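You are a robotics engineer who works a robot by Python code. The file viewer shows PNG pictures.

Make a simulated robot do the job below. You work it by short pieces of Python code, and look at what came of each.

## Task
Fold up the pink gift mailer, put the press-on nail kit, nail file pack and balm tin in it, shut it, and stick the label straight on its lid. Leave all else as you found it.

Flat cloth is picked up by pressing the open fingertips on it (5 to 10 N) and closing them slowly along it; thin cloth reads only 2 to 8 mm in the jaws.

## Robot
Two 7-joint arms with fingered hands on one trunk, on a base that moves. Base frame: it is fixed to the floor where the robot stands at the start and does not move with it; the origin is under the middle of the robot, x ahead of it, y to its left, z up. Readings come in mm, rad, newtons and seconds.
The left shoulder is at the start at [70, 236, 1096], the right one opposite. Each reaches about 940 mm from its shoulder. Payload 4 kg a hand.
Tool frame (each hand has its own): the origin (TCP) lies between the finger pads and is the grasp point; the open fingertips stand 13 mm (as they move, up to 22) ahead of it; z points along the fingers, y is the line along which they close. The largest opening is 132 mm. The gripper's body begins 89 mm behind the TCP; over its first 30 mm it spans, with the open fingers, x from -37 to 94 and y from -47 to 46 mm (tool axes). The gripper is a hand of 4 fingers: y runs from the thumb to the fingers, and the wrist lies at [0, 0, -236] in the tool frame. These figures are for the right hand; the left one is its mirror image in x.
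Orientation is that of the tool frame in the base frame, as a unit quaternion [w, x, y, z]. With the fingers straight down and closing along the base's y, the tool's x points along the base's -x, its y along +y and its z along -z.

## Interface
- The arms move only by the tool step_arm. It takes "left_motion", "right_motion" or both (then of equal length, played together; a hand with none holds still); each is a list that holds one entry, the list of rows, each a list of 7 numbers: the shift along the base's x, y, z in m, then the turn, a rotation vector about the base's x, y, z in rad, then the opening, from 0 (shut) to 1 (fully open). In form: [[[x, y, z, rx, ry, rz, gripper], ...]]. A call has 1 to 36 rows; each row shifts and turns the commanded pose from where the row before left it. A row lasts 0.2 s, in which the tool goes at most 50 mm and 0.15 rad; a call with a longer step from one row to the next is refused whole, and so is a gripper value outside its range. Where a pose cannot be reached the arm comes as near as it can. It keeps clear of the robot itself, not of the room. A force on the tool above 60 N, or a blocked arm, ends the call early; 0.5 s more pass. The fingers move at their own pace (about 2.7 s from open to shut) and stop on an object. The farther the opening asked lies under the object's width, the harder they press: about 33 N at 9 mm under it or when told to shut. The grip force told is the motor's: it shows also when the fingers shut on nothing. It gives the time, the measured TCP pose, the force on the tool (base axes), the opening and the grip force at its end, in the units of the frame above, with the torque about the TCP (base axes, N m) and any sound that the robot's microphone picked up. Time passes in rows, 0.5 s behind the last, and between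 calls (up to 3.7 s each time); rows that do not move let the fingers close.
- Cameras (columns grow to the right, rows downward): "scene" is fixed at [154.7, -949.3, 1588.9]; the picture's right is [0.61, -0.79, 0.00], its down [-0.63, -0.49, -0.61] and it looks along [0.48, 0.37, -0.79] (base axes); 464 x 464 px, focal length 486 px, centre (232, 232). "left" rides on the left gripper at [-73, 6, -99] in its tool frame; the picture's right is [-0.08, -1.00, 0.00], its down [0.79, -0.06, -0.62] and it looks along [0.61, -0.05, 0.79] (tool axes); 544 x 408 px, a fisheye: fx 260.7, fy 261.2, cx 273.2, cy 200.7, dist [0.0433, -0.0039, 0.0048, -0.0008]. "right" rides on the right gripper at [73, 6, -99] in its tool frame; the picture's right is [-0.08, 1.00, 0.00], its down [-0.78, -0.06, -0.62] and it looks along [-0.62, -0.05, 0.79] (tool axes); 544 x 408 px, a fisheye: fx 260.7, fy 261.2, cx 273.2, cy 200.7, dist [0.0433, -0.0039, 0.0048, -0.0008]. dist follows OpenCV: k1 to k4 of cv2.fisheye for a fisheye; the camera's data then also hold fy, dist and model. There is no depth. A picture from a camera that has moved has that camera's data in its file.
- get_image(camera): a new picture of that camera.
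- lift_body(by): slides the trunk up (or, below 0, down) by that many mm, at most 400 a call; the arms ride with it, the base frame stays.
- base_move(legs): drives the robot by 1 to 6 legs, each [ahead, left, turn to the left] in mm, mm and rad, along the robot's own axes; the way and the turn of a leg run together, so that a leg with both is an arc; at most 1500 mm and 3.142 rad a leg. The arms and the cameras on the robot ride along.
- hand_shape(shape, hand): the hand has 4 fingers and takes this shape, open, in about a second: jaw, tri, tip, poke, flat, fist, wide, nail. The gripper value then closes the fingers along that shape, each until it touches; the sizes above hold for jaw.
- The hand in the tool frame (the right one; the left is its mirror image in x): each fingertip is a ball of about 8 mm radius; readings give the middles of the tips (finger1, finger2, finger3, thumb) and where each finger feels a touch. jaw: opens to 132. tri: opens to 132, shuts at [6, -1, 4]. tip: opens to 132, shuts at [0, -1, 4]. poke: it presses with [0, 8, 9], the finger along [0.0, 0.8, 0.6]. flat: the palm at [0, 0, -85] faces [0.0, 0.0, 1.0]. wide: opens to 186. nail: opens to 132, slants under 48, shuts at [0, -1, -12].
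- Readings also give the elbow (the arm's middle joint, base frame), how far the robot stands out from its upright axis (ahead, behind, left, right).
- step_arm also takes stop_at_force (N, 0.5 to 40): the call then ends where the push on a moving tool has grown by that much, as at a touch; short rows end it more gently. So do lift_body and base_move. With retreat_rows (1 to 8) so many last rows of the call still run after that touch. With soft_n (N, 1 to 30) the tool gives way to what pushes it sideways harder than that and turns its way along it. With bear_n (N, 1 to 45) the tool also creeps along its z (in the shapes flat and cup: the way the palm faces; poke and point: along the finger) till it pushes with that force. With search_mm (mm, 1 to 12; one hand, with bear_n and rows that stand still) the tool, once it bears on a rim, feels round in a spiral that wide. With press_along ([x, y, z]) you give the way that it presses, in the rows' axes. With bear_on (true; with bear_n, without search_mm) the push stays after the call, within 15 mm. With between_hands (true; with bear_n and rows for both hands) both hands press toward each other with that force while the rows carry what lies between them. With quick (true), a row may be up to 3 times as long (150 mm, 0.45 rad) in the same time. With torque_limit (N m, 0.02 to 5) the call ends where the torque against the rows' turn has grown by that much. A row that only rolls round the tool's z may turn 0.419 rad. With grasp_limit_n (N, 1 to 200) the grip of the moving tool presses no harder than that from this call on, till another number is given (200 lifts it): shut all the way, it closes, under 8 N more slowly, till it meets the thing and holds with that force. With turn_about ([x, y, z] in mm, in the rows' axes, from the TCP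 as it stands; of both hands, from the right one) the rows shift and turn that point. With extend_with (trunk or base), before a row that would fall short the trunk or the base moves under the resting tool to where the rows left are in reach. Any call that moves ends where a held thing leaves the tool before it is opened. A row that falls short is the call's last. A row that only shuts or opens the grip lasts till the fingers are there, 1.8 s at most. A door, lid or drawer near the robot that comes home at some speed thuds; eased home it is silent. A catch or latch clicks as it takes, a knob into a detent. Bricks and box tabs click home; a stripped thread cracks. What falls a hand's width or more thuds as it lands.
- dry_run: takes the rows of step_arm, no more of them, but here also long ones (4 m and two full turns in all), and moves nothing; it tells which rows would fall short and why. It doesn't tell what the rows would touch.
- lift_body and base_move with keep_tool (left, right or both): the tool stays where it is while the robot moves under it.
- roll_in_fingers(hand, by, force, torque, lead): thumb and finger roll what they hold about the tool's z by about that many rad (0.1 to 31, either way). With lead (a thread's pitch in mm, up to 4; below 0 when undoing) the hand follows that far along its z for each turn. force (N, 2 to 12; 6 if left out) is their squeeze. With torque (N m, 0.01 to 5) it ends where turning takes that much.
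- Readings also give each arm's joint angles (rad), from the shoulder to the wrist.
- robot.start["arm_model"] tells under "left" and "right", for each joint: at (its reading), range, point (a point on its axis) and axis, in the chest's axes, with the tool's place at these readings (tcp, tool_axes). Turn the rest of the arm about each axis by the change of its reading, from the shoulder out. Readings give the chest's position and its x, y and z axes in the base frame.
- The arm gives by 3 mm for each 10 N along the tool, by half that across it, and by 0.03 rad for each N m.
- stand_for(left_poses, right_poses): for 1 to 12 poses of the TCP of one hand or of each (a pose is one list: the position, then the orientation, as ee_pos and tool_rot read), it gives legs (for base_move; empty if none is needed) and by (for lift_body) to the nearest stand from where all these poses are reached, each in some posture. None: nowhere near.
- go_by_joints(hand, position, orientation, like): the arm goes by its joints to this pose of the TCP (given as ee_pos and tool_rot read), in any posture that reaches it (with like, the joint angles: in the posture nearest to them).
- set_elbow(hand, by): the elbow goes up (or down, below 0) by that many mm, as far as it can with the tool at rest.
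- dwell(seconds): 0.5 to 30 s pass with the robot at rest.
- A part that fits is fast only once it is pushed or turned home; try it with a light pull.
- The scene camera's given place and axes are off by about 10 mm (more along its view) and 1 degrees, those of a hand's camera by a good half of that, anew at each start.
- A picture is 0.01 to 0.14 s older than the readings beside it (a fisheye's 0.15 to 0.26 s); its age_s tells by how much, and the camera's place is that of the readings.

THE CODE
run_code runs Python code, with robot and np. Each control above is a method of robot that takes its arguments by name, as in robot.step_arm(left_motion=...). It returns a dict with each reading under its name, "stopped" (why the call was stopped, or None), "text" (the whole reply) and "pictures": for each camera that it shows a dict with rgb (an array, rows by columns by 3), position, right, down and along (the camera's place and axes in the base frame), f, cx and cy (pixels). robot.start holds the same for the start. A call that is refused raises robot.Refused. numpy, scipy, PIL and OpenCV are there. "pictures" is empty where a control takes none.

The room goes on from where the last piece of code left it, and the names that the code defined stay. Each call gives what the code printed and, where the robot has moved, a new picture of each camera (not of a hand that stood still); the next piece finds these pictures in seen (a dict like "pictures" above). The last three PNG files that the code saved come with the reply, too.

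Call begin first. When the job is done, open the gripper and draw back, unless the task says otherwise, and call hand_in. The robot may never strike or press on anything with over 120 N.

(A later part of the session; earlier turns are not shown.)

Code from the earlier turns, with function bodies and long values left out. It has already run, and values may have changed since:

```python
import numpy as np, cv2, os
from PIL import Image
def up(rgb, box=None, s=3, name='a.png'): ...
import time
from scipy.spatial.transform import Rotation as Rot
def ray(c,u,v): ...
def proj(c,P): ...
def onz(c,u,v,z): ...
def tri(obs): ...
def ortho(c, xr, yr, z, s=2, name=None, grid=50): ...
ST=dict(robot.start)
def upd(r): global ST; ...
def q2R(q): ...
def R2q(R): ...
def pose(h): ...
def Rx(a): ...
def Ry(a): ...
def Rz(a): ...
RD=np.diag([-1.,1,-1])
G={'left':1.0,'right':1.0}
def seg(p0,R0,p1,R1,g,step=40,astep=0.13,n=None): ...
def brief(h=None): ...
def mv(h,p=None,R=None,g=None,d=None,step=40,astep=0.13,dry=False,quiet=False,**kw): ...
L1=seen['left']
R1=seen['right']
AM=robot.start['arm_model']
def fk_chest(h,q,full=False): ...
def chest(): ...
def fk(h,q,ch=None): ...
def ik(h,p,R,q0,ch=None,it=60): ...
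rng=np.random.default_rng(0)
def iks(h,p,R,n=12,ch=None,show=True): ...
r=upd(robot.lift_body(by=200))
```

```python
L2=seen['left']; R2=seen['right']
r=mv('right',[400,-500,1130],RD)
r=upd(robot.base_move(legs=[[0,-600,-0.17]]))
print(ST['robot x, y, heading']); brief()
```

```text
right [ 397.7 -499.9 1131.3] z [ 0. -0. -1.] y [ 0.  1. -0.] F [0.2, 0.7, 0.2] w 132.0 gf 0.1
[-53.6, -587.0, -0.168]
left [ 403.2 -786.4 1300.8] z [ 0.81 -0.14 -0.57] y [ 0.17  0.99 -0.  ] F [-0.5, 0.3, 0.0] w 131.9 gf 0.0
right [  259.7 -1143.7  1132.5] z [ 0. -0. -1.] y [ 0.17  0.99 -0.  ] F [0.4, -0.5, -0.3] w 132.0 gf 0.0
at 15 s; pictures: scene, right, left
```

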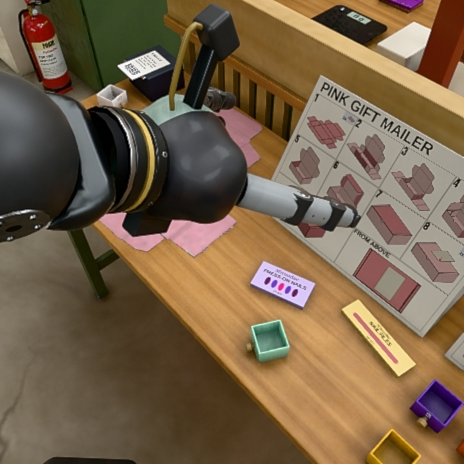

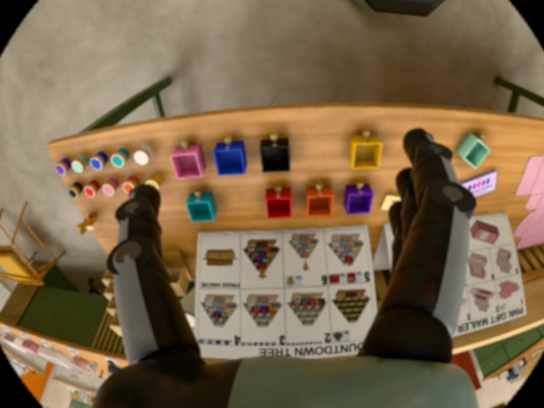

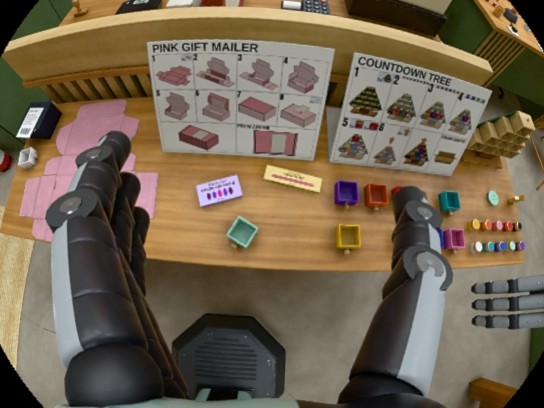

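```python
Rv=Rz(-10)@Ry(-80)@RD
mv('left',[640,-800,1040],Rv,dry=True)
r=mv('left',[640,-800,1040],Rv)
p=robot.get_image(camera='left')['pictures']['left']; LS=p
up(p['rgb'],None,2.5,'a.png')
```

```text
every row is in reach
left fingertips at the last pose, as now bent (base frame): [[660.0, -728.0, 1063.0], [656.0, -727.0, 1040.0], [652.0, -726.0, 1017.0], [629.0, -875.0, 1040.0]]
left [ 639.3 -798.6 1040.2] z [ 0.97 -0.17 -0.18] y [0.17 0.98 0.  ] F [-0.7, 0.3, 0.0] w 132.0 gf 0.0
at 18 s; pictures: scene, left, a.png
```

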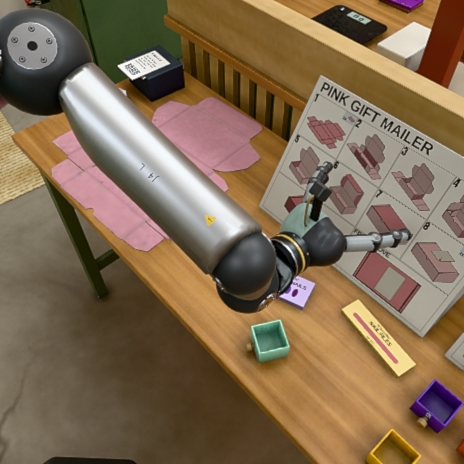

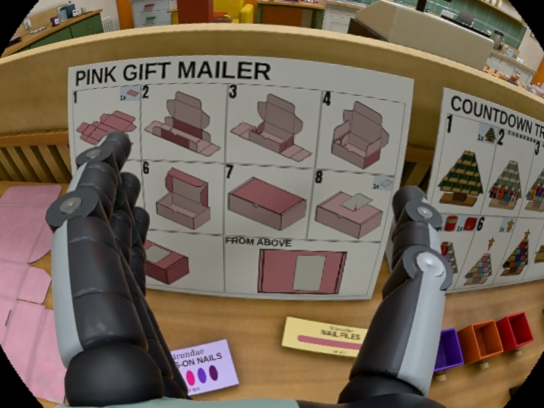

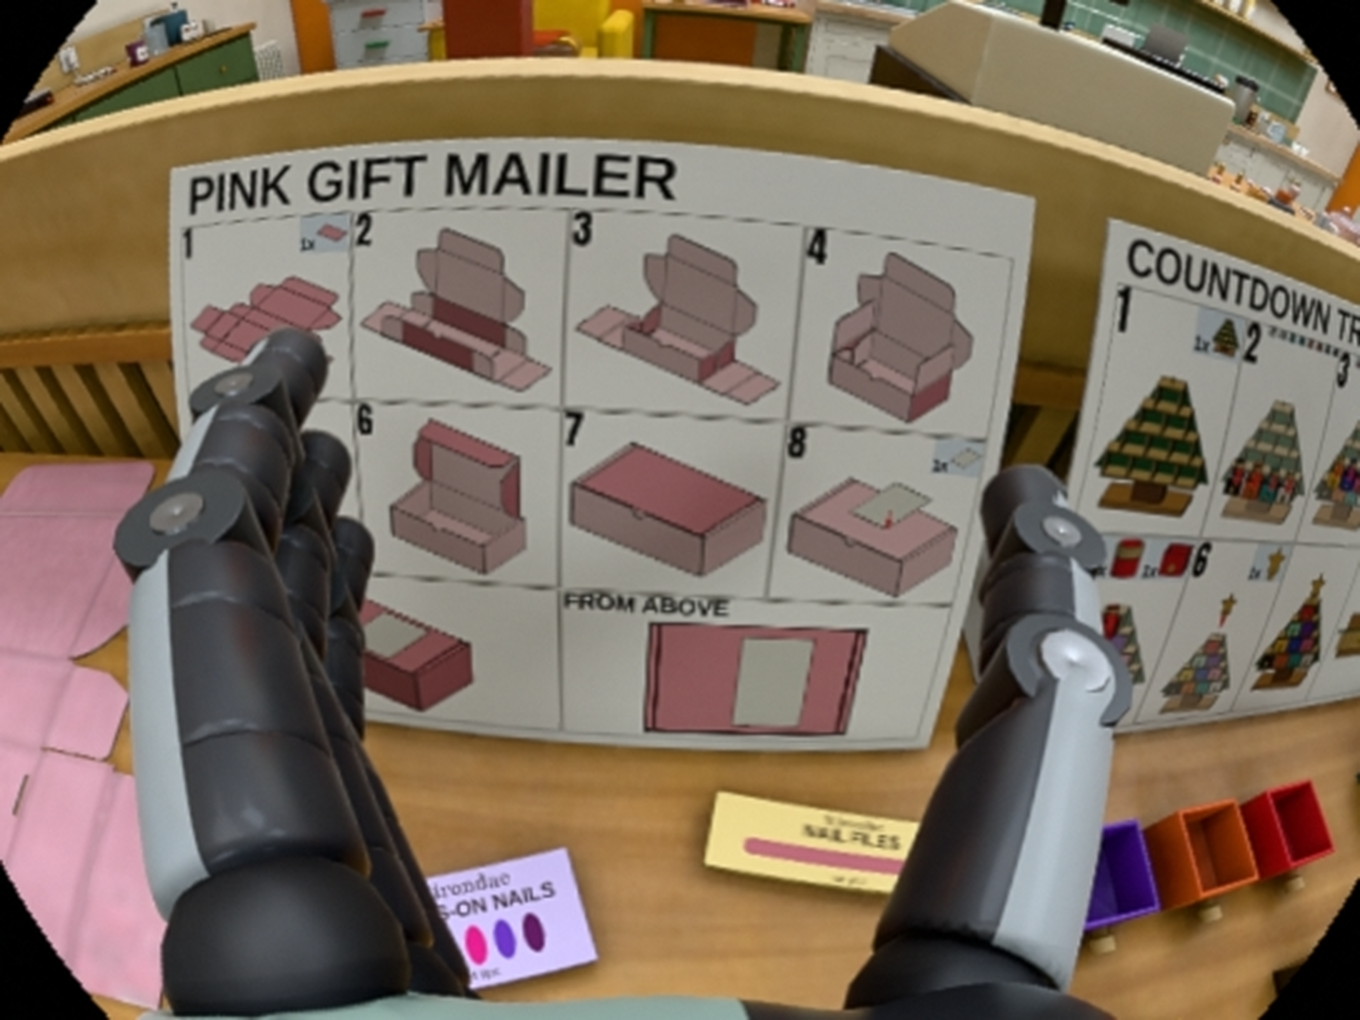

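```python
def rectify(c,corners,W,H,name):
    # corners TL,TR,BR,BL in pixels
    n=[]
    for u,v in corners:
        d=ray(c,u,v); n.append([d@c['right']/(d@c['along']),d@c['down']/(d@c['along'])])
    Hm=cv2.getPerspectiveTransform(np.float32([[0,0],[W,0],[W,H],[0,H]]),np.float32(n))
    U,V=np.meshgrid(np.arange(W),np.arange(H)); P=np.stack([U,V,np.ones_like(U)],-1)@Hm.T
    P=P/P[...,2:3]
    Pw=c['position']+100*(P[...,0:1]*c['right']+P[...,1:2]*c['down']+c['along'])
    uv=proj(c,Pw).astype(np.float32)
    im=cv2.remap(c['rgb'],uv[...,0],uv[...,1],cv2.INTER_CUBIC); Image.fromarray(im).save(name); return im
rectify(LS,[(352/2.5,214/2.5),(1015/2.5,258/2.5),(950/2.5,604/2.5),(362/2.5,575/2.5)],1500,900,'a.png');
rectify(LS,[(561/2.5,589/2.5),(950/2.5,604/2.5),(918/2.5,738/2.5),(563/2.5,737/2.5)],1200,540,'b.png');
```

```text
at 18 s; pictures: a.png, b.png
```

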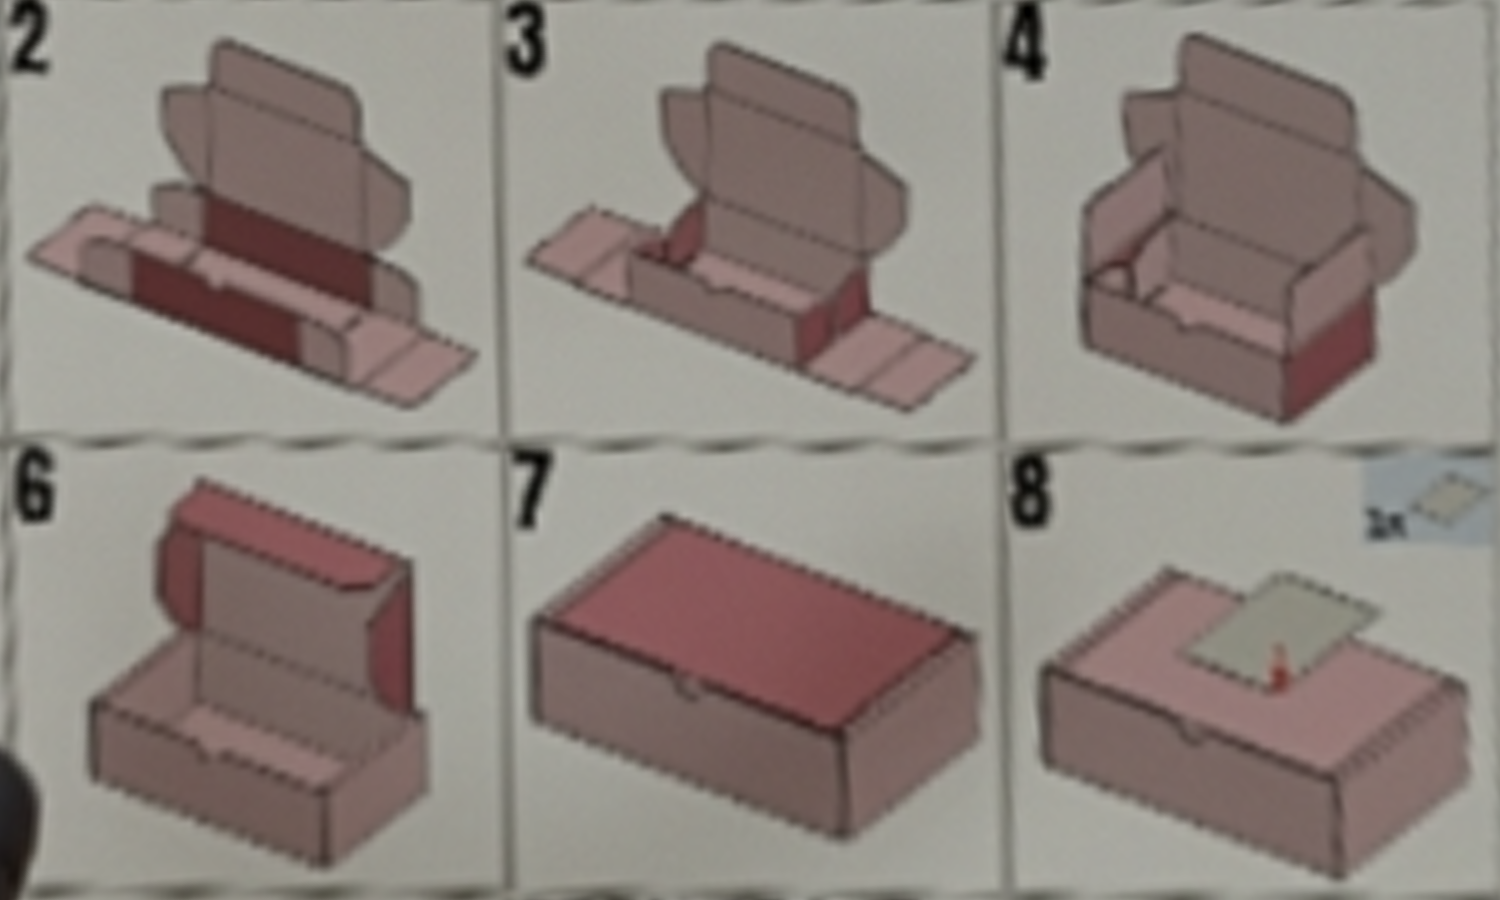

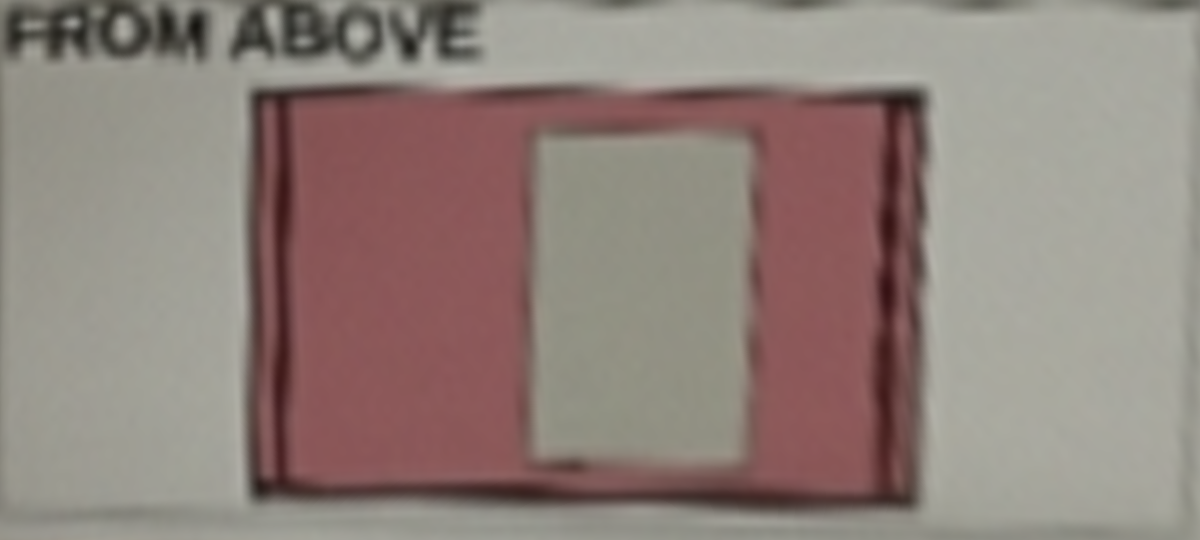

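```python
def goto(x,y,th,**kw):
    bx,by,bt=ST['robot x, y, heading']
    legs=[]
    if abs(th-bt)>0.01: legs.append([0,0,float(th-bt)])
    else: th=bt
    d=np.array([x-bx,y-by]); c,s=np.cos(th),np.sin(th)
    if np.linalg.norm(d)>3: legs.append([float(c*d[0]+s*d[1]),float(-s*d[0]+c*d[1]),0])
    r=upd(robot.base_move(legs=legs,**kw)); print('base',ST['robot x, y, heading'],r['stopped']); return r
r=mv('left',[520,-650,1120],Rz(-10)@Ry(-50)@RD)
goto(20,-222,-0.1); brief()
```

```text
left [ 519.  -651.2 1121.6] z [ 0.76 -0.13 -0.64] y [0.17 0.99 0.  ] F [-0.2, 0.5, -1.0] w 132.0 gf 0.0
base [24.5, -213.5, -0.112] None
left [ 599.7 -243.6 1122.2] z [ 0.76 -0.09 -0.64] y [ 0.11  0.99 -0.  ] F [-1.4, -0.1, -0.3] w 132.0 gf 0.1
right [ 368.4 -753.5 1133.5] z [-0. -0. -1.] y [ 0.11  0.99 -0.  ] F [0.2, -0.1, -0.1] w 132.0 gf 0.0
at 24 s; pictures: scene, right, left
```

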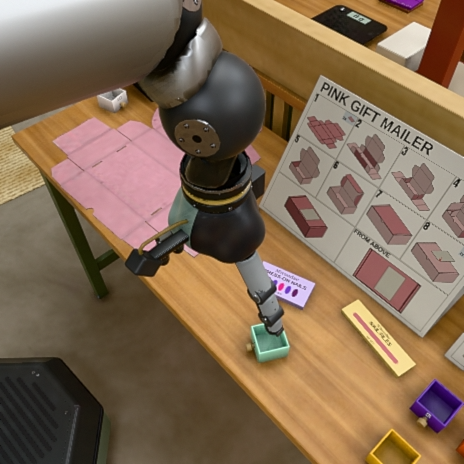

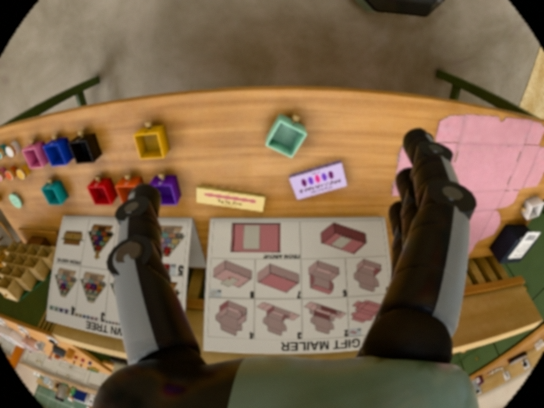

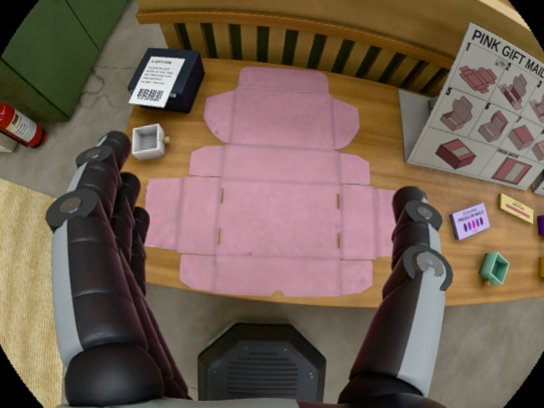

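```python
def pic(cam='left'):
    r=robot.get_image(camera=cam); return r['pictures'][cam]
V=[]; V.append(pic())
Rv=Rz(-6)@Ry(-50)@RD
mv('left',[690,-290,930],Rv); V.append(pic())
up(V[-1]['rgb'],None,2.5,'a.png')
mv('left',[560,-280,840],Rz(-6)@Ry(-70)@RD); V.append(pic())
up(V[-1]['rgb'],None,2.5,'b.png')
print(ST['left_joint angles'])
```

```text
left [ 687.2 -292.1  930.3] z [ 0.76 -0.09 -0.64] y [0.11 0.99 0.  ] F [1.4, -0.5, -0.3] w 132.0 gf 0.0
left [ 562.8 -279.   837.4] z [ 0.94 -0.09 -0.34] y [ 0.1  1.  -0. ] F [0.3, 0.3, -0.5] w 132.0 gf 0.1
[1.114, 0.059, -2.073, 1.602, -1.206, -1.698, -1.422]
at 28 s; pictures: scene, left, a.png, b.png
```

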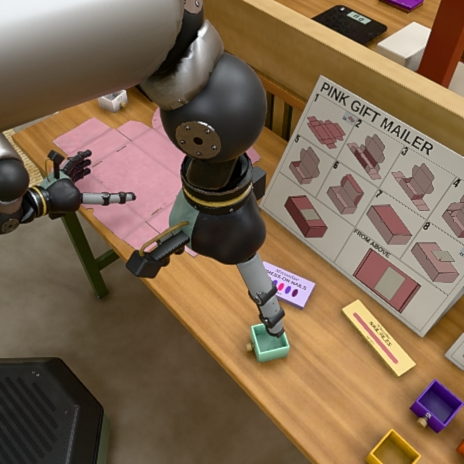

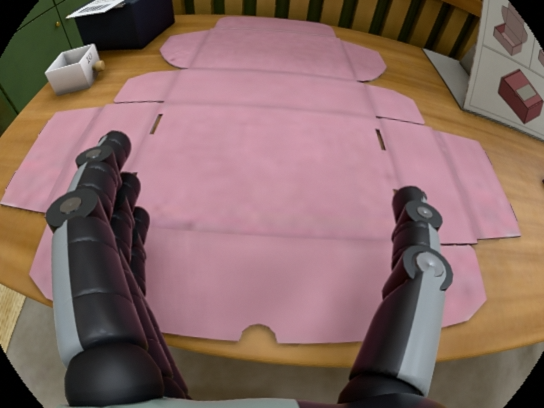

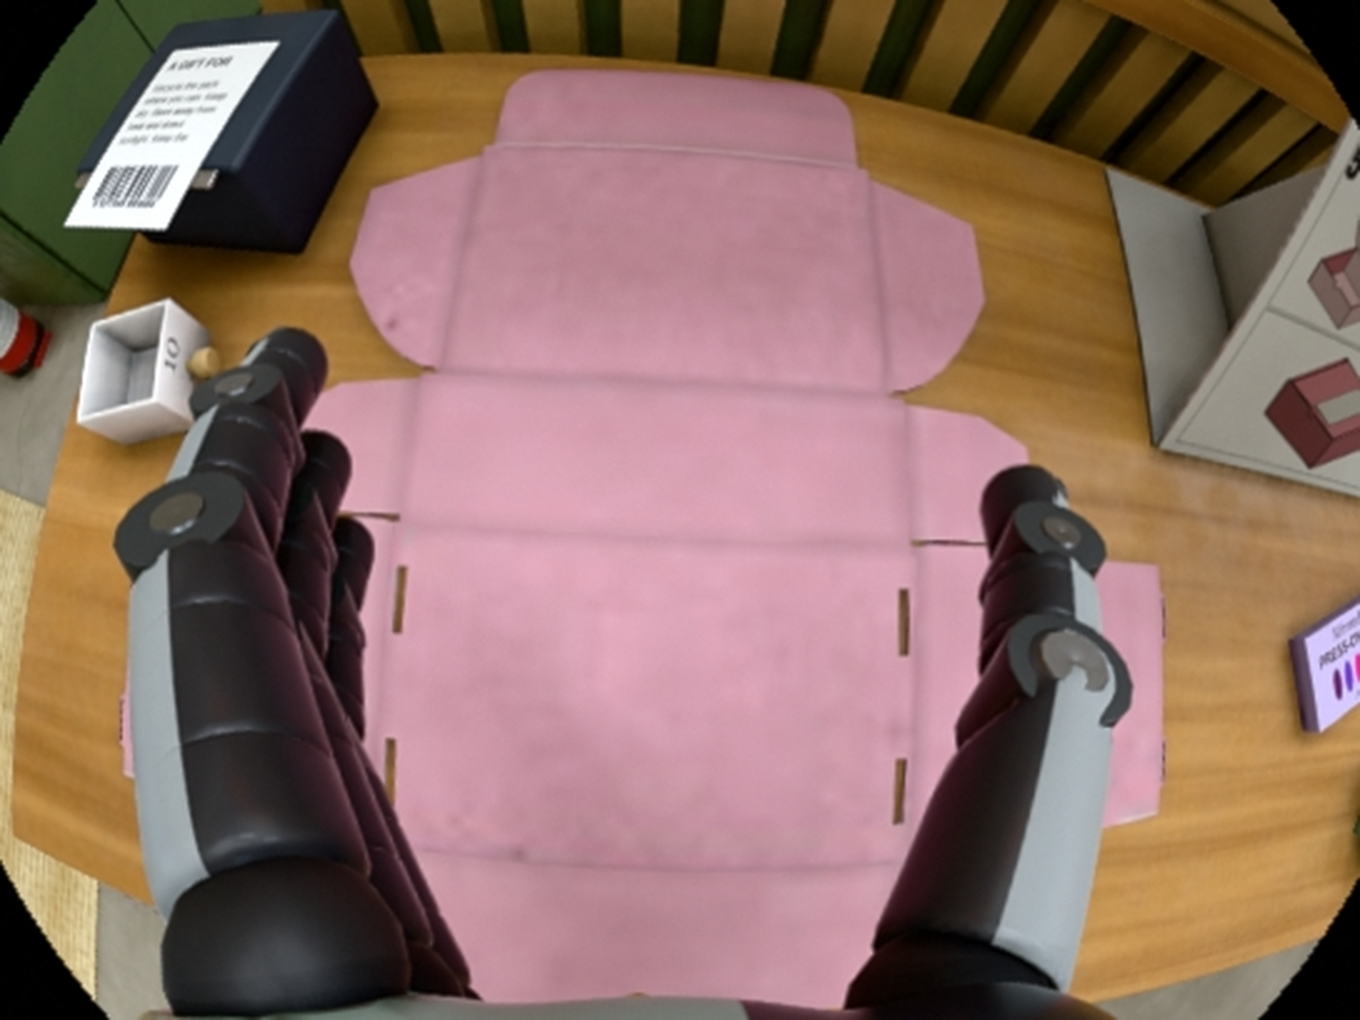

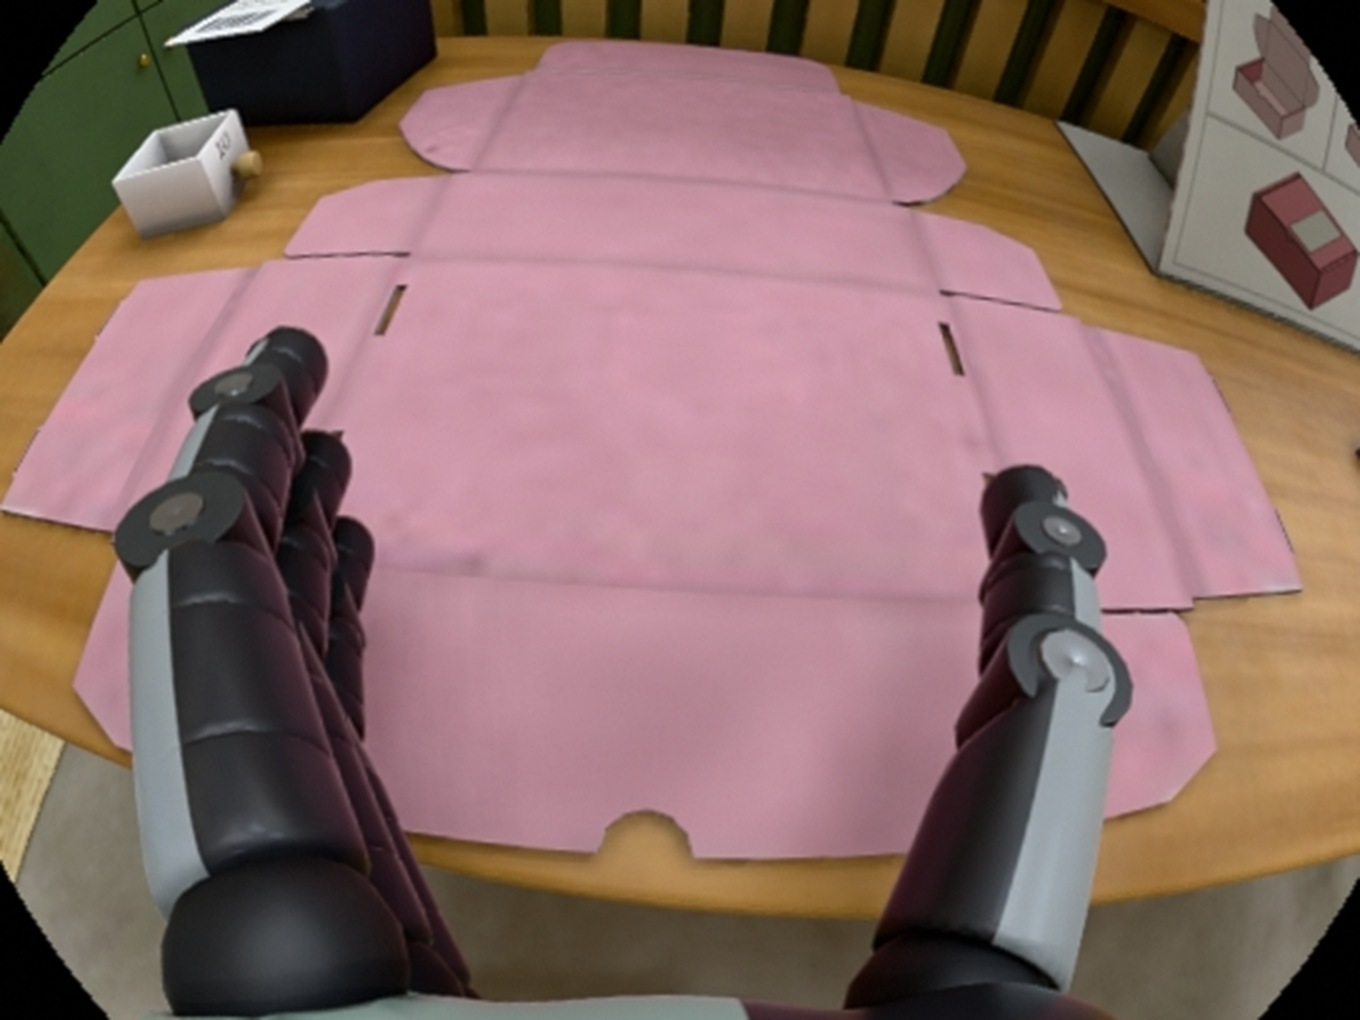

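```python
Rd=Rz(-6)@RD
mv('left',[600,-270,900],Rz(-6)@Ry(-40)@RD); V.append(pic())
mv('left',[650,-280,860],Rd); V.append(pic())
mv('left',g=0.0)
mv('left',[650,-280,810],Rd)
r=mv('left',d=[0,0,-45],step=3,stop_at_force=2)
print(r['text'])
```

```text
left [ 599.5 -270.   900.8] z [ 0.64 -0.07 -0.77] y [ 0.11  0.99 -0.  ] F [0.2, 0.5, 0.7] w 132.0 gf 0.0
left [ 649.2 -281.3  861.2] z [ 0. -0. -1.] y [ 0.1   0.99 -0.  ] F [-1.1, 0.5, 0.7] w 132.0 gf 0.0
left [ 650.7 -281.9  860.7] z [ 0.01 -0.   -1.  ] y [0.1  0.99 0.  ] F [-1.0, -0.9, -0.6] w 0.0 gf 32.9
left [ 649.6 -278.3  809.6] z [-0.01  0.   -1.  ] y [ 0.1   0.99 -0.  ] F [1.3, -0.2, 0.6] w 0.0 gf 32.9
left [ 650.3 -279.5  799.1] z [-0.01  0.   -1.  ] y [ 0.1   0.99 -0.  ] F [0.6, -0.8, 1.4] w 0.0 gf 32.8
STOPPED: stopped in row 5 (left hand): the force on the tool changed by as much as was asked; the commanded pose now lies on the row's line, as far along as the tool got
time: 40.5
left_ee_pos: [650.3, -279.5, 799.1]
left_tool_rot: [-0.003, 0.052, 0.999, 0.0]
left_force: [0.6, -0.8, 1.4]
left_ft_torque: [0.01, 0.0, 0.02]
left_width: 0.0
left_gripper_force: 32.8
left_shape: jaw
left_fingertips: [[-22.9, -2.9, 3.5], [0.0, 10.8, 7.7], [22.3, -2.9, 2.4], [0.2, -0.2, 1.0]]
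left_joint angles: [1.36, -0.152, -1.951, 0.585, -1.199, 0.168, -2.327]
left_elbow: [443.0, -106.6, 1209.6]
right_ee_pos: [367.9, -755.0, 1131.5]
right_tool_rot: [0.001, 0.056, 0.998, -0.001]
right_force: [-0.1, -0.3, -0.3]
right_ft_torque: [0.03, -0.02, 0.01]
right_width: 132.0
right_gripper_force: 0.2
right_shape: jaw
right_fingertips: [[23.5, 73.7, 5.2], [-0.6, 74.0, 4.8], [-22.5, 74.3, 5.2], [0.3, -75.2, 4.4]]
right_joint angles: [-0.016, 2.248, -0.082, 1.972, -1.176, 0.572, 0.497]
right_elbow: [72.6, -730.4, 1508.7]
left joints allow a turn about the tool's z of: [1.222, -6.283]
trunk travel left (down, up): [-773.0, 167.0]
robot x, y, heading: [24.5, -213.5, -0.112]
stands out: [727.0, 288.0, 299.0, 590.0]
chest position: [30.3, -217.0, 1293.1]
chest axes: [[0.9938, -0.1116, -0.0034], [0.1116, 0.9938, 0.0019], [0.0032, -0.0023, 1.0]]
stopped in row 5 (left hand): the force on the tool changed by as much as was asked; the commanded pose now lies on the row's line, as far along as the tool got
at 41 s; pictures: scene, left
```

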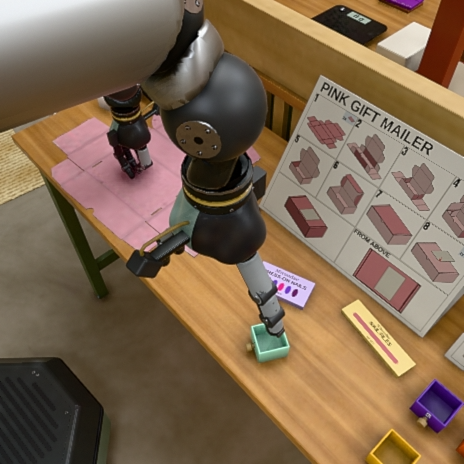

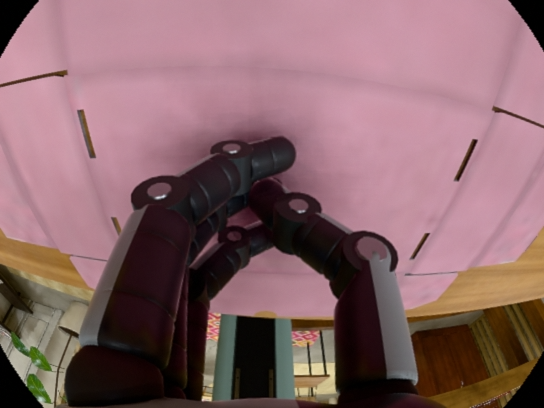

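```python
def rows(h,rr,**kw): return upd(robot.step_arm(**{h+'_motion':[rr]},**kw))
def still(h,n=4,**kw): return rows(h,[[0,0,0,0,0,0,G[h]]]*n,**kw)
def touches():
    return {k:v for k,v in ST.items() if 'touch' in k}
for i in range(8):
    r=rows('left',[[0,0,-0.001,0,0,0,0]]+[[0,0,0,0,0,0,0]]*4)
    print(ST['left_ee_pos'],ST['left_force'],ST['left_fingertips'][1],[l for l in r['text'].split('\n') if 'touch' in l or 'mean' in l])
    if ST['left_force'][2]>5: break
```

```text
[650.3, -279.2, 798.7] [0.6, 0.4, 2.9] [0.2, 10.2, 7.6] ['left_mean force: [-0.34, 0.43, 2.83]', 'right_mean force: [-0.14, -0.18, -0.12]']
[650.2, -279.9, 798.6] [-0.3, 0.3, 3.8] [0.6, 11.3, 7.5] ['left_mean force: [-0.08, -0.27, 4.4]', 'right_mean force: [0.19, 0.15, 0.03]']
[649.7, -279.0, 799.3] [-1.2, -1.1, 6.7] [0.6, 11.3, 7.5] ['left_mean force: [-0.76, -0.25, 7.39]', 'right_mean force: [0.12, -0.27, -0.15]']
at 47 s; pictures: scene
```

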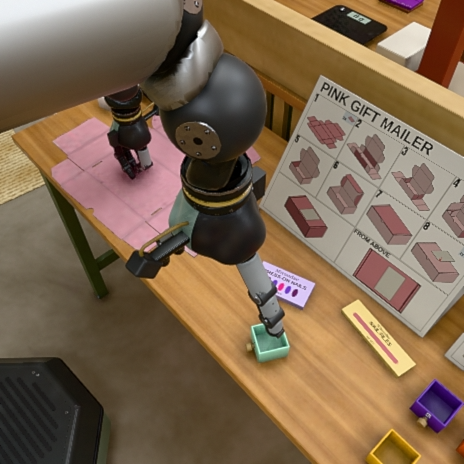

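```python
mv('left',[640,-280,880],Rd,g=1.0)
ims=[ortho(v,(470,1020),(-580,20),783,1.2) for v in [V[0],V[1],V[2],V[3],V[4],L1]]
Image.fromarray(np.vstack([np.hstack(ims[:3]),np.hstack(ims[3:])])).save('a.png')
```

```text
left [ 640.5 -280.5  877. ] z [ 0. -0. -1.] y [ 0.11  0.99 -0.  ] F [0.1, 0.3, -0.9] w 131.7 gf 0.0
at 50 s; pictures: scene, left
```

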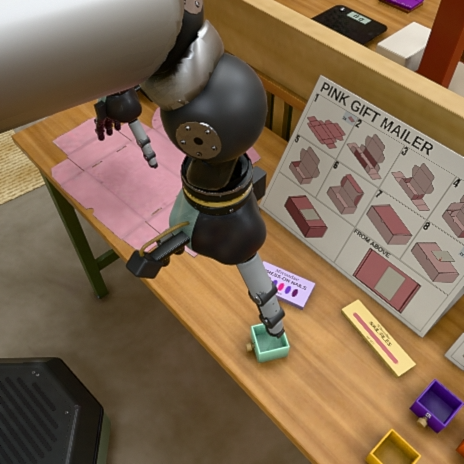

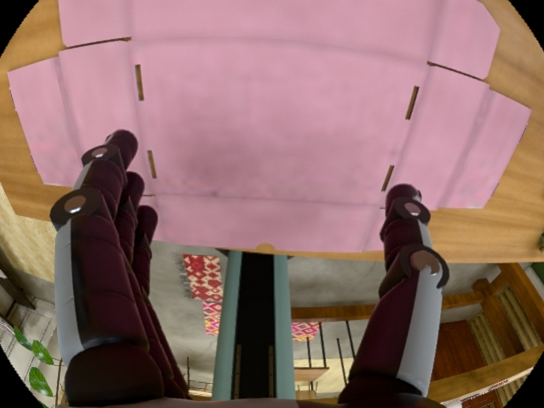

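View /workdir/runs/start0/a.png

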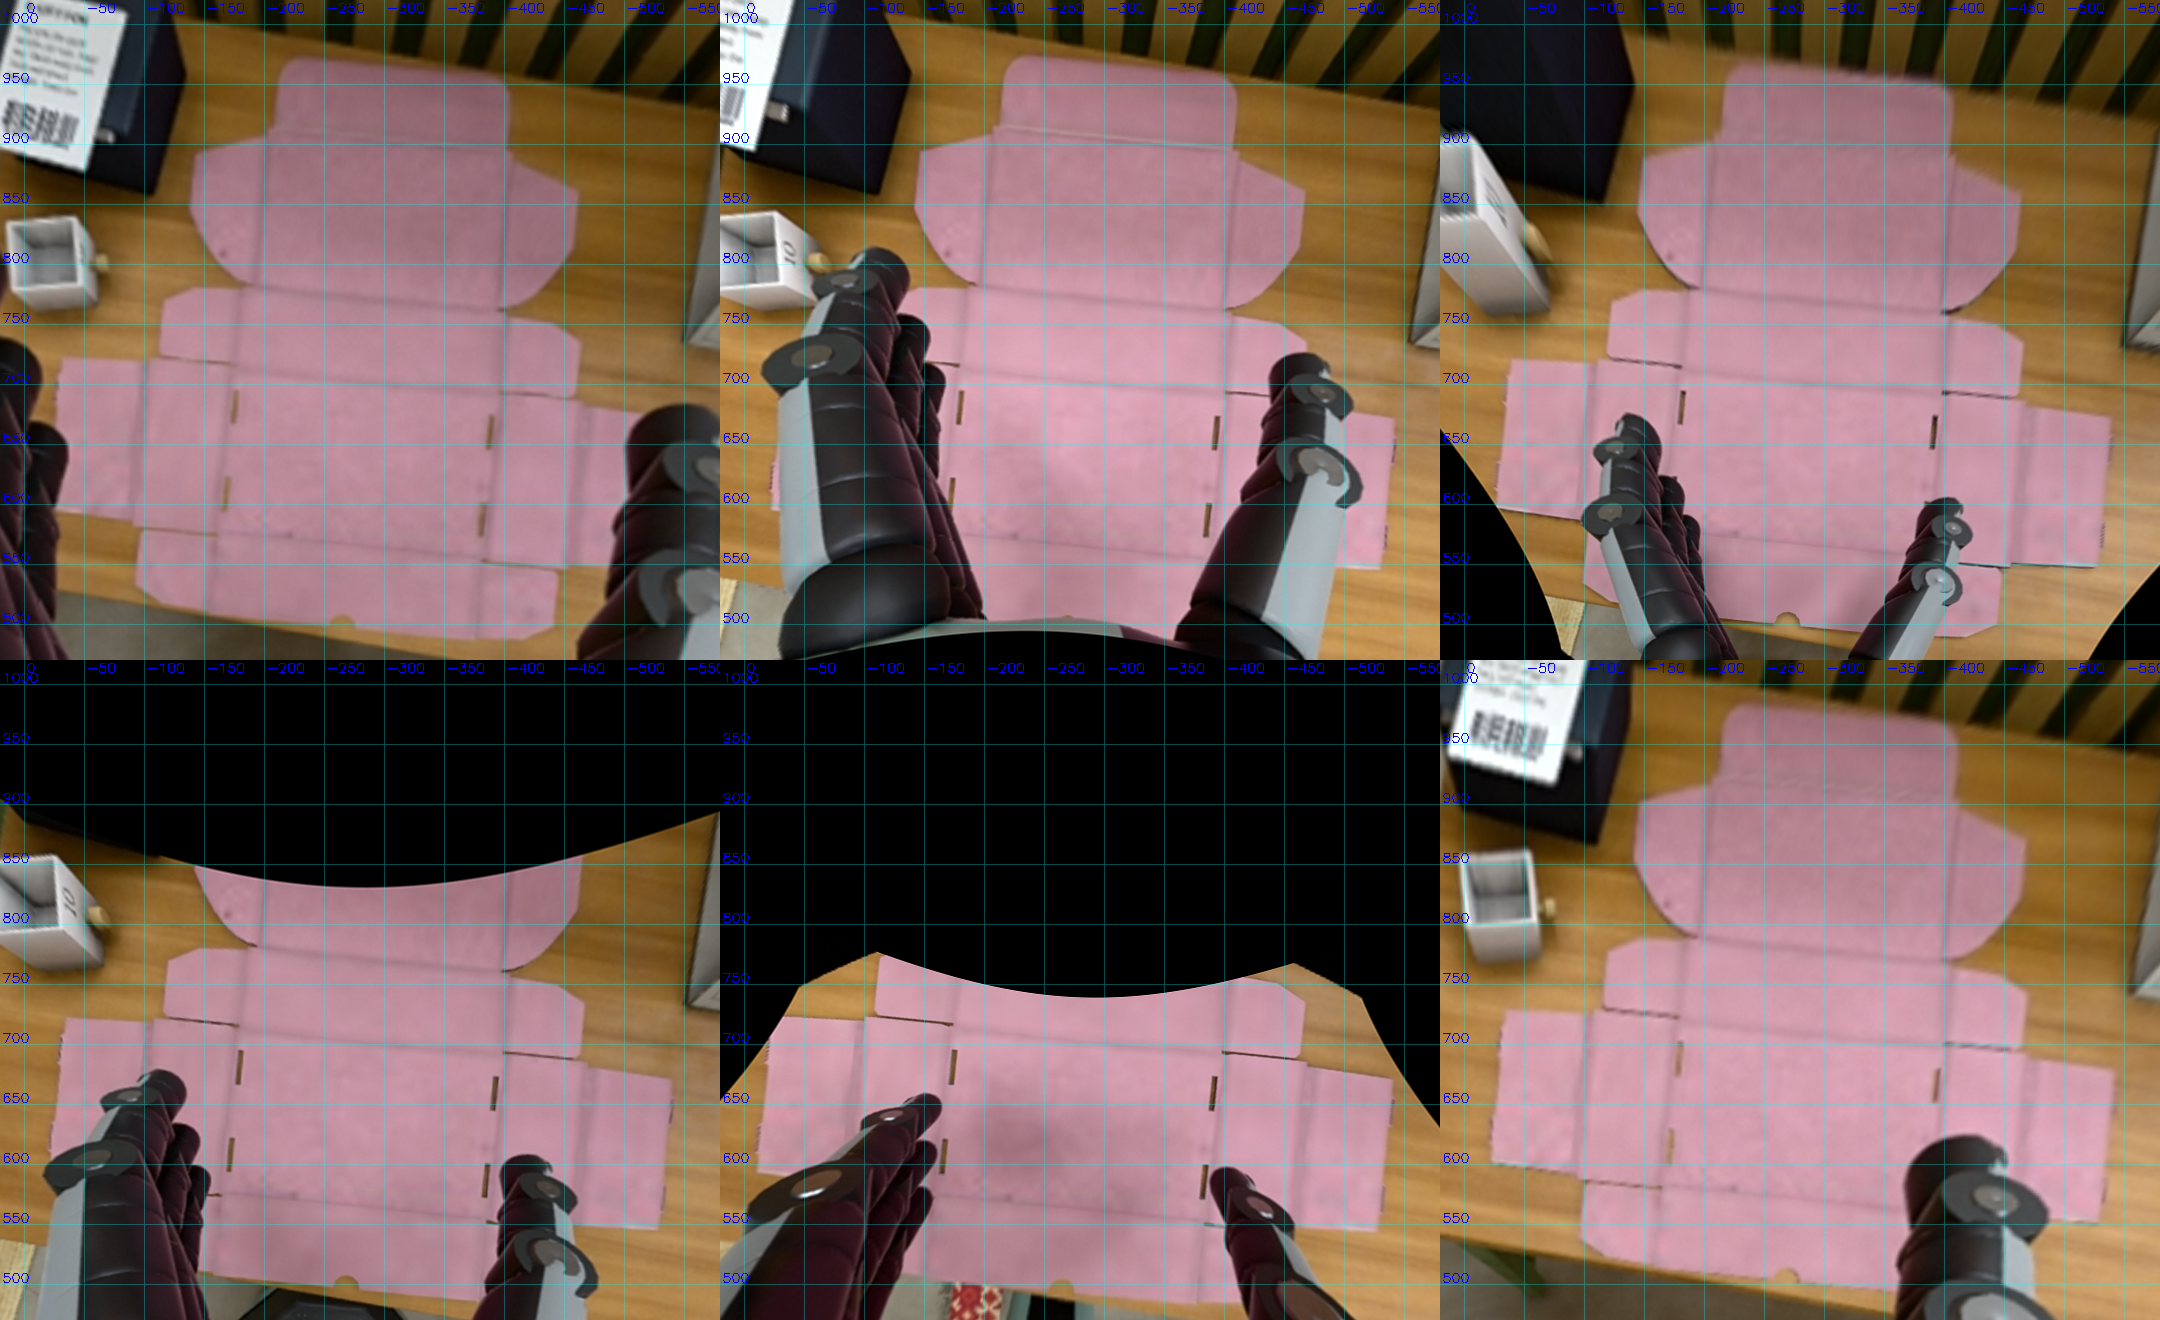

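```python
V.append(seen['left'])
mv('right',[400,-700,1100],Rz(-6)@Rz(-45)@RD)
tiles=[]
def snap2():
    a=pic('scene')['rgb']; b=pic('right')['rgb']
    a=cv2.resize(a[100:400,60:360],(408,408),interpolation=cv2.INTER_CUBIC)
    return np.hstack([a,b])
for sh,g in [('nail',1.0),('nail',0.3),('nail',0.1),('poke',None),('flat',None),('fist',None)]:
    if ST['right_shape']!=sh:
        upd(robot.hand_shape(shape=sh,hand='right')); G['right']=1.0
    if g is not None: G['right']=g; still('right',1)
    print(sh,g,ST['right_width'],ST['right_fingertips'])
    tiles.append(snap2())
Image.fromarray(np.vstack(tiles[:3])).save('a.png'); Image.fromarray(np.vstack(tiles[3:])).save('b.png')
```

```text
right [ 401.9 -699.3 1101.5] z [-0.01 -0.   -1.  ] y [ 0.78  0.63 -0.01] F [0.2, 0.3, 0.6] w 132.0 gf 0.0
nail 1.0 132.1 [[23.1, 103.7, -11.4], [-0.6, 74.0, 4.8], [-23.1, 103.1, -12.2], [-0.8, -75.9, 4.4]]
nail 0.3 37.2 [[23.5, 100.3, -9.3], [0.2, 24.2, -12.3], [-23.0, 100.4, -10.2], [0.3, -30.4, -12.8]]
nail 0.1 12.6 [[22.0, 100.6, -11.8], [-0.4, 13.0, -12.0], [-23.1, 100.9, -10.8], [-0.2, -16.1, -12.4]]
poke None 0.0 [[23.1, 8.6, -28.9], [0.2, 12.2, -27.9], [-22.9, 9.3, -28.8], [0.0, 6.2, 3.5]]
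flat None 126.3 [[22.3, 10.9, 14.2], [0.1, 30.2, 15.8], [-23.0, 8.8, 13.4], [-0.4, 19.0, 2.3]]
fist None 0.0 [[23.3, -39.0, -98.9], [-0.5, 0.2, 8.2], [-23.3, -39.8, -100.6], [0.3, -7.2, 2.3]]
at 61 s; pictures: scene, right, a.png, b.png
```

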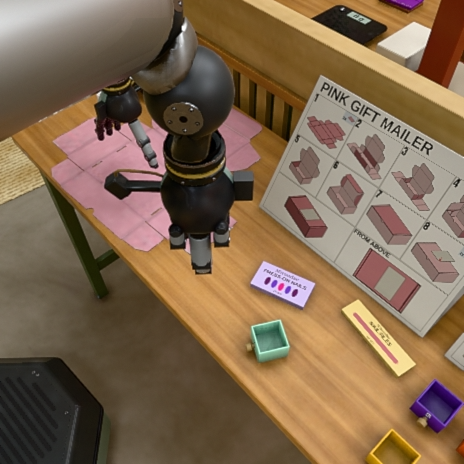

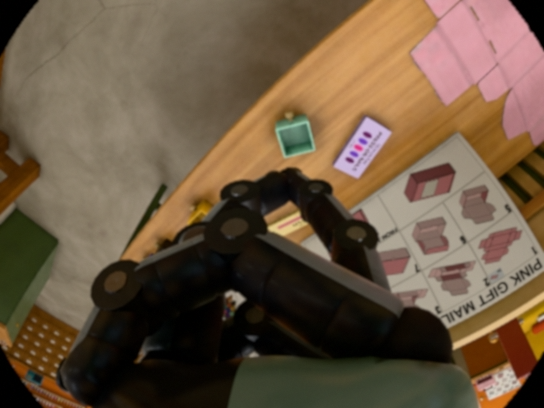

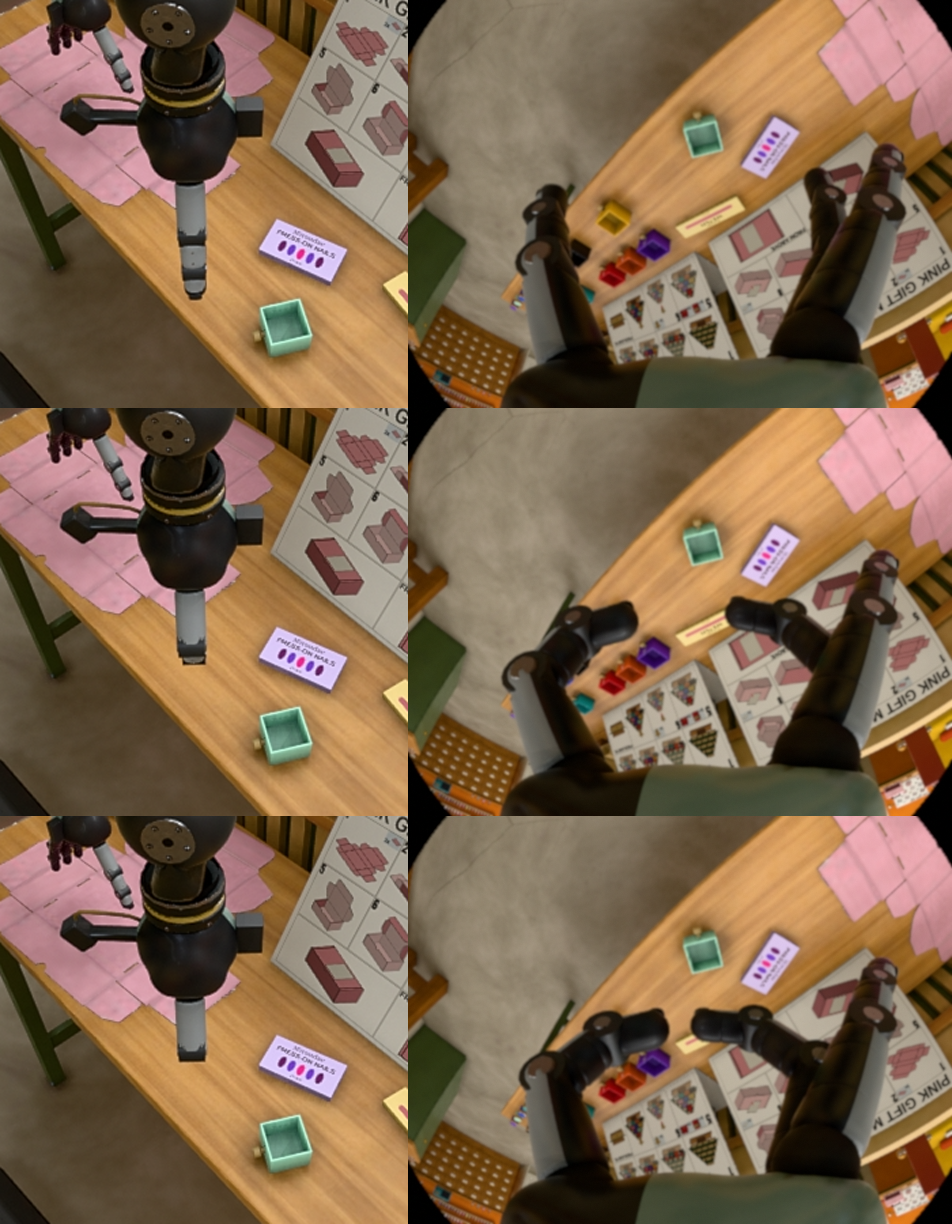

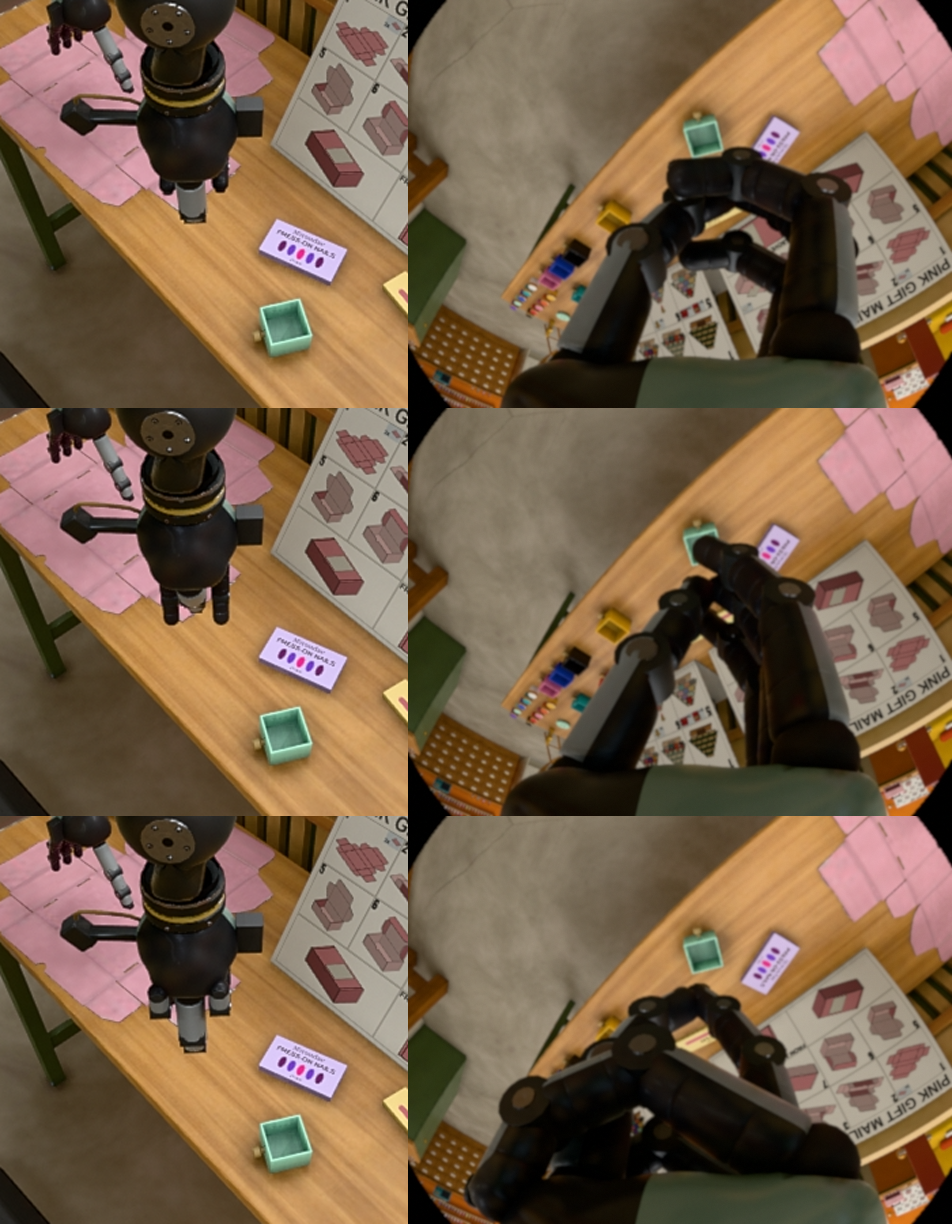

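```python
upd(robot.hand_shape(shape='jaw',hand='right')); G['right']=1.0
def reach_table(D,cz,h,pts,yaws,tilt=0):
    ch=(np.array([0,0,cz]),np.eye(3))
    for (x,y) in pts:
        s=''
        for yw in yaws:
            best=None
            for q0 in ([1.2,0.6,-1.5,1.4,-0.8,0.3,0],[0.3,1.6,-0.5,1.6,-0.8,0.5,0]):
              for q7 in (-1.5,1.5):
                q,e,m=ik(h,[D+x,y,800],Rz(yw)@RD,np.r_[q0[:6],q7],ch,it=35)
                if e<2 and (best is None or m>best[1]): best=(q,m)
            s+=' %4d:%s'%(yw,'   --      ' if best is None else '%.2f q7 %4.1f'%(best[1],best[0][6]))
        print(h,(x,y),s)
t=time.time()
for D,cz in [(500,1250),(540,1200)]:
    print(D,cz)
    reach_table(D,cz,'left',[(-140,0),(0,0),(0,260),(180,170),(0,-150)],[0,90,180,270])
    reach_table(D,cz,'right',[(-140,0),(0,0),(0,-260),(180,-170),(0,150)],[0,90,180,270])
print(time.time()-t)
```

```text
500 1250
left (-140, 0)     0:0.30 q7 -1.4   90:0.30 q7  0.2  180:0.29 q7  1.8  270:0.13 q7 -2.9
left (0, 0)     0:0.30 q7 -1.8   90:0.30 q7 -0.2  180:0.28 q7  1.4  270:0.13 q7  2.8
left (0, 260)     0:0.29 q7 -2.2   90:0.28 q7 -0.6  180:0.26 q7  0.9  270:0.20 q7  2.5
left (180, 170)     0:0.39 q7  2.6   90:0.28 q7 -1.0  180:0.25 q7  0.5  270:0.18 q7  2.0
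left (0, -150)     0:0.06 q7 -1.9   90:0.06 q7 -0.3  180:0.07 q7  1.2  270:0.04 q7  2.7
right (-140, 0)     0:0.29 q7  1.8   90:0.31 q7  0.2  180:0.30 q7 -1.4  270:0.13 q7 -2.9
right (0, 0)     0:0.28 q7  1.3   90:0.30 q7 -0.2  180:0.30 q7 -1.8  270:0.13 q7  2.8
right (0, -260)     0:0.26 q7  0.9   90:0.28 q7 -0.7  180:0.29 q7 -2.2  270:0.21 q7  2.5
right (180, -170)     0:0.25 q7  0.5   90:0.28 q7 -1.0  180:0.39 q7  2.6  270:0.18 q7  2.0
right (0, 150)     0:0.09 q7  1.2   90:0.08 q7 -0.3  180:0.07 q7 -1.9  270:0.04 q7  2.7
540 1200
left (-140, 0)     0:0.32 q7 -1.4   90:0.32 q7  0.2  180:0.30 q7  1.7  270:0.10 q7 -2.9
left (0, 0)     0:0.30 q7 -1.8   90:0.29 q7 -0.3  180:0.27 q7  1.3  270:0.13 q7  2.8
left (0, 260)     0:0.27 q7 -2.2   90:0.25 q7 -0.7  180:0.23 q7  0.9  270:0.18 q7  2.5
left (180, 170)     0:0.39 q7  2.4   90:0.29 q7 -2.1  180:0.34 q7 -0.6  270:0.33 q7  1.0
left (0, -150)     0:   --         90:   --        180:   --        270:   --      
right (-140, 0)     0:0.30 q7  1.7   90:0.32 q7  0.2  180:0.32 q7 -1.4  270:0.09 q7 -2.9
right (0, 0)     0:0.27 q7  1.3   90:0.29 q7 -0.3  180:0.30 q7 -1.8  270:0.13 q7  2.8
right (0, -260)     0:0.24 q7  0.9   90:0.25 q7 -0.7  180:0.27 q7 -2.2  270:0.18 q7  2.4
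right (180, -170)     0:0.34 q7 -0.6   90:0.29 q7 -2.2  180:0.39 q7  2.4  270:0.33 q7  1.0
right (0, 150)     0:0.02 q7  1.1   90:0.02 q7 -0.4  180:0.01 q7 -1.9  270:0.02 q7  2.6
14.801470279693604
at 62 s; pictures: scene, right
```

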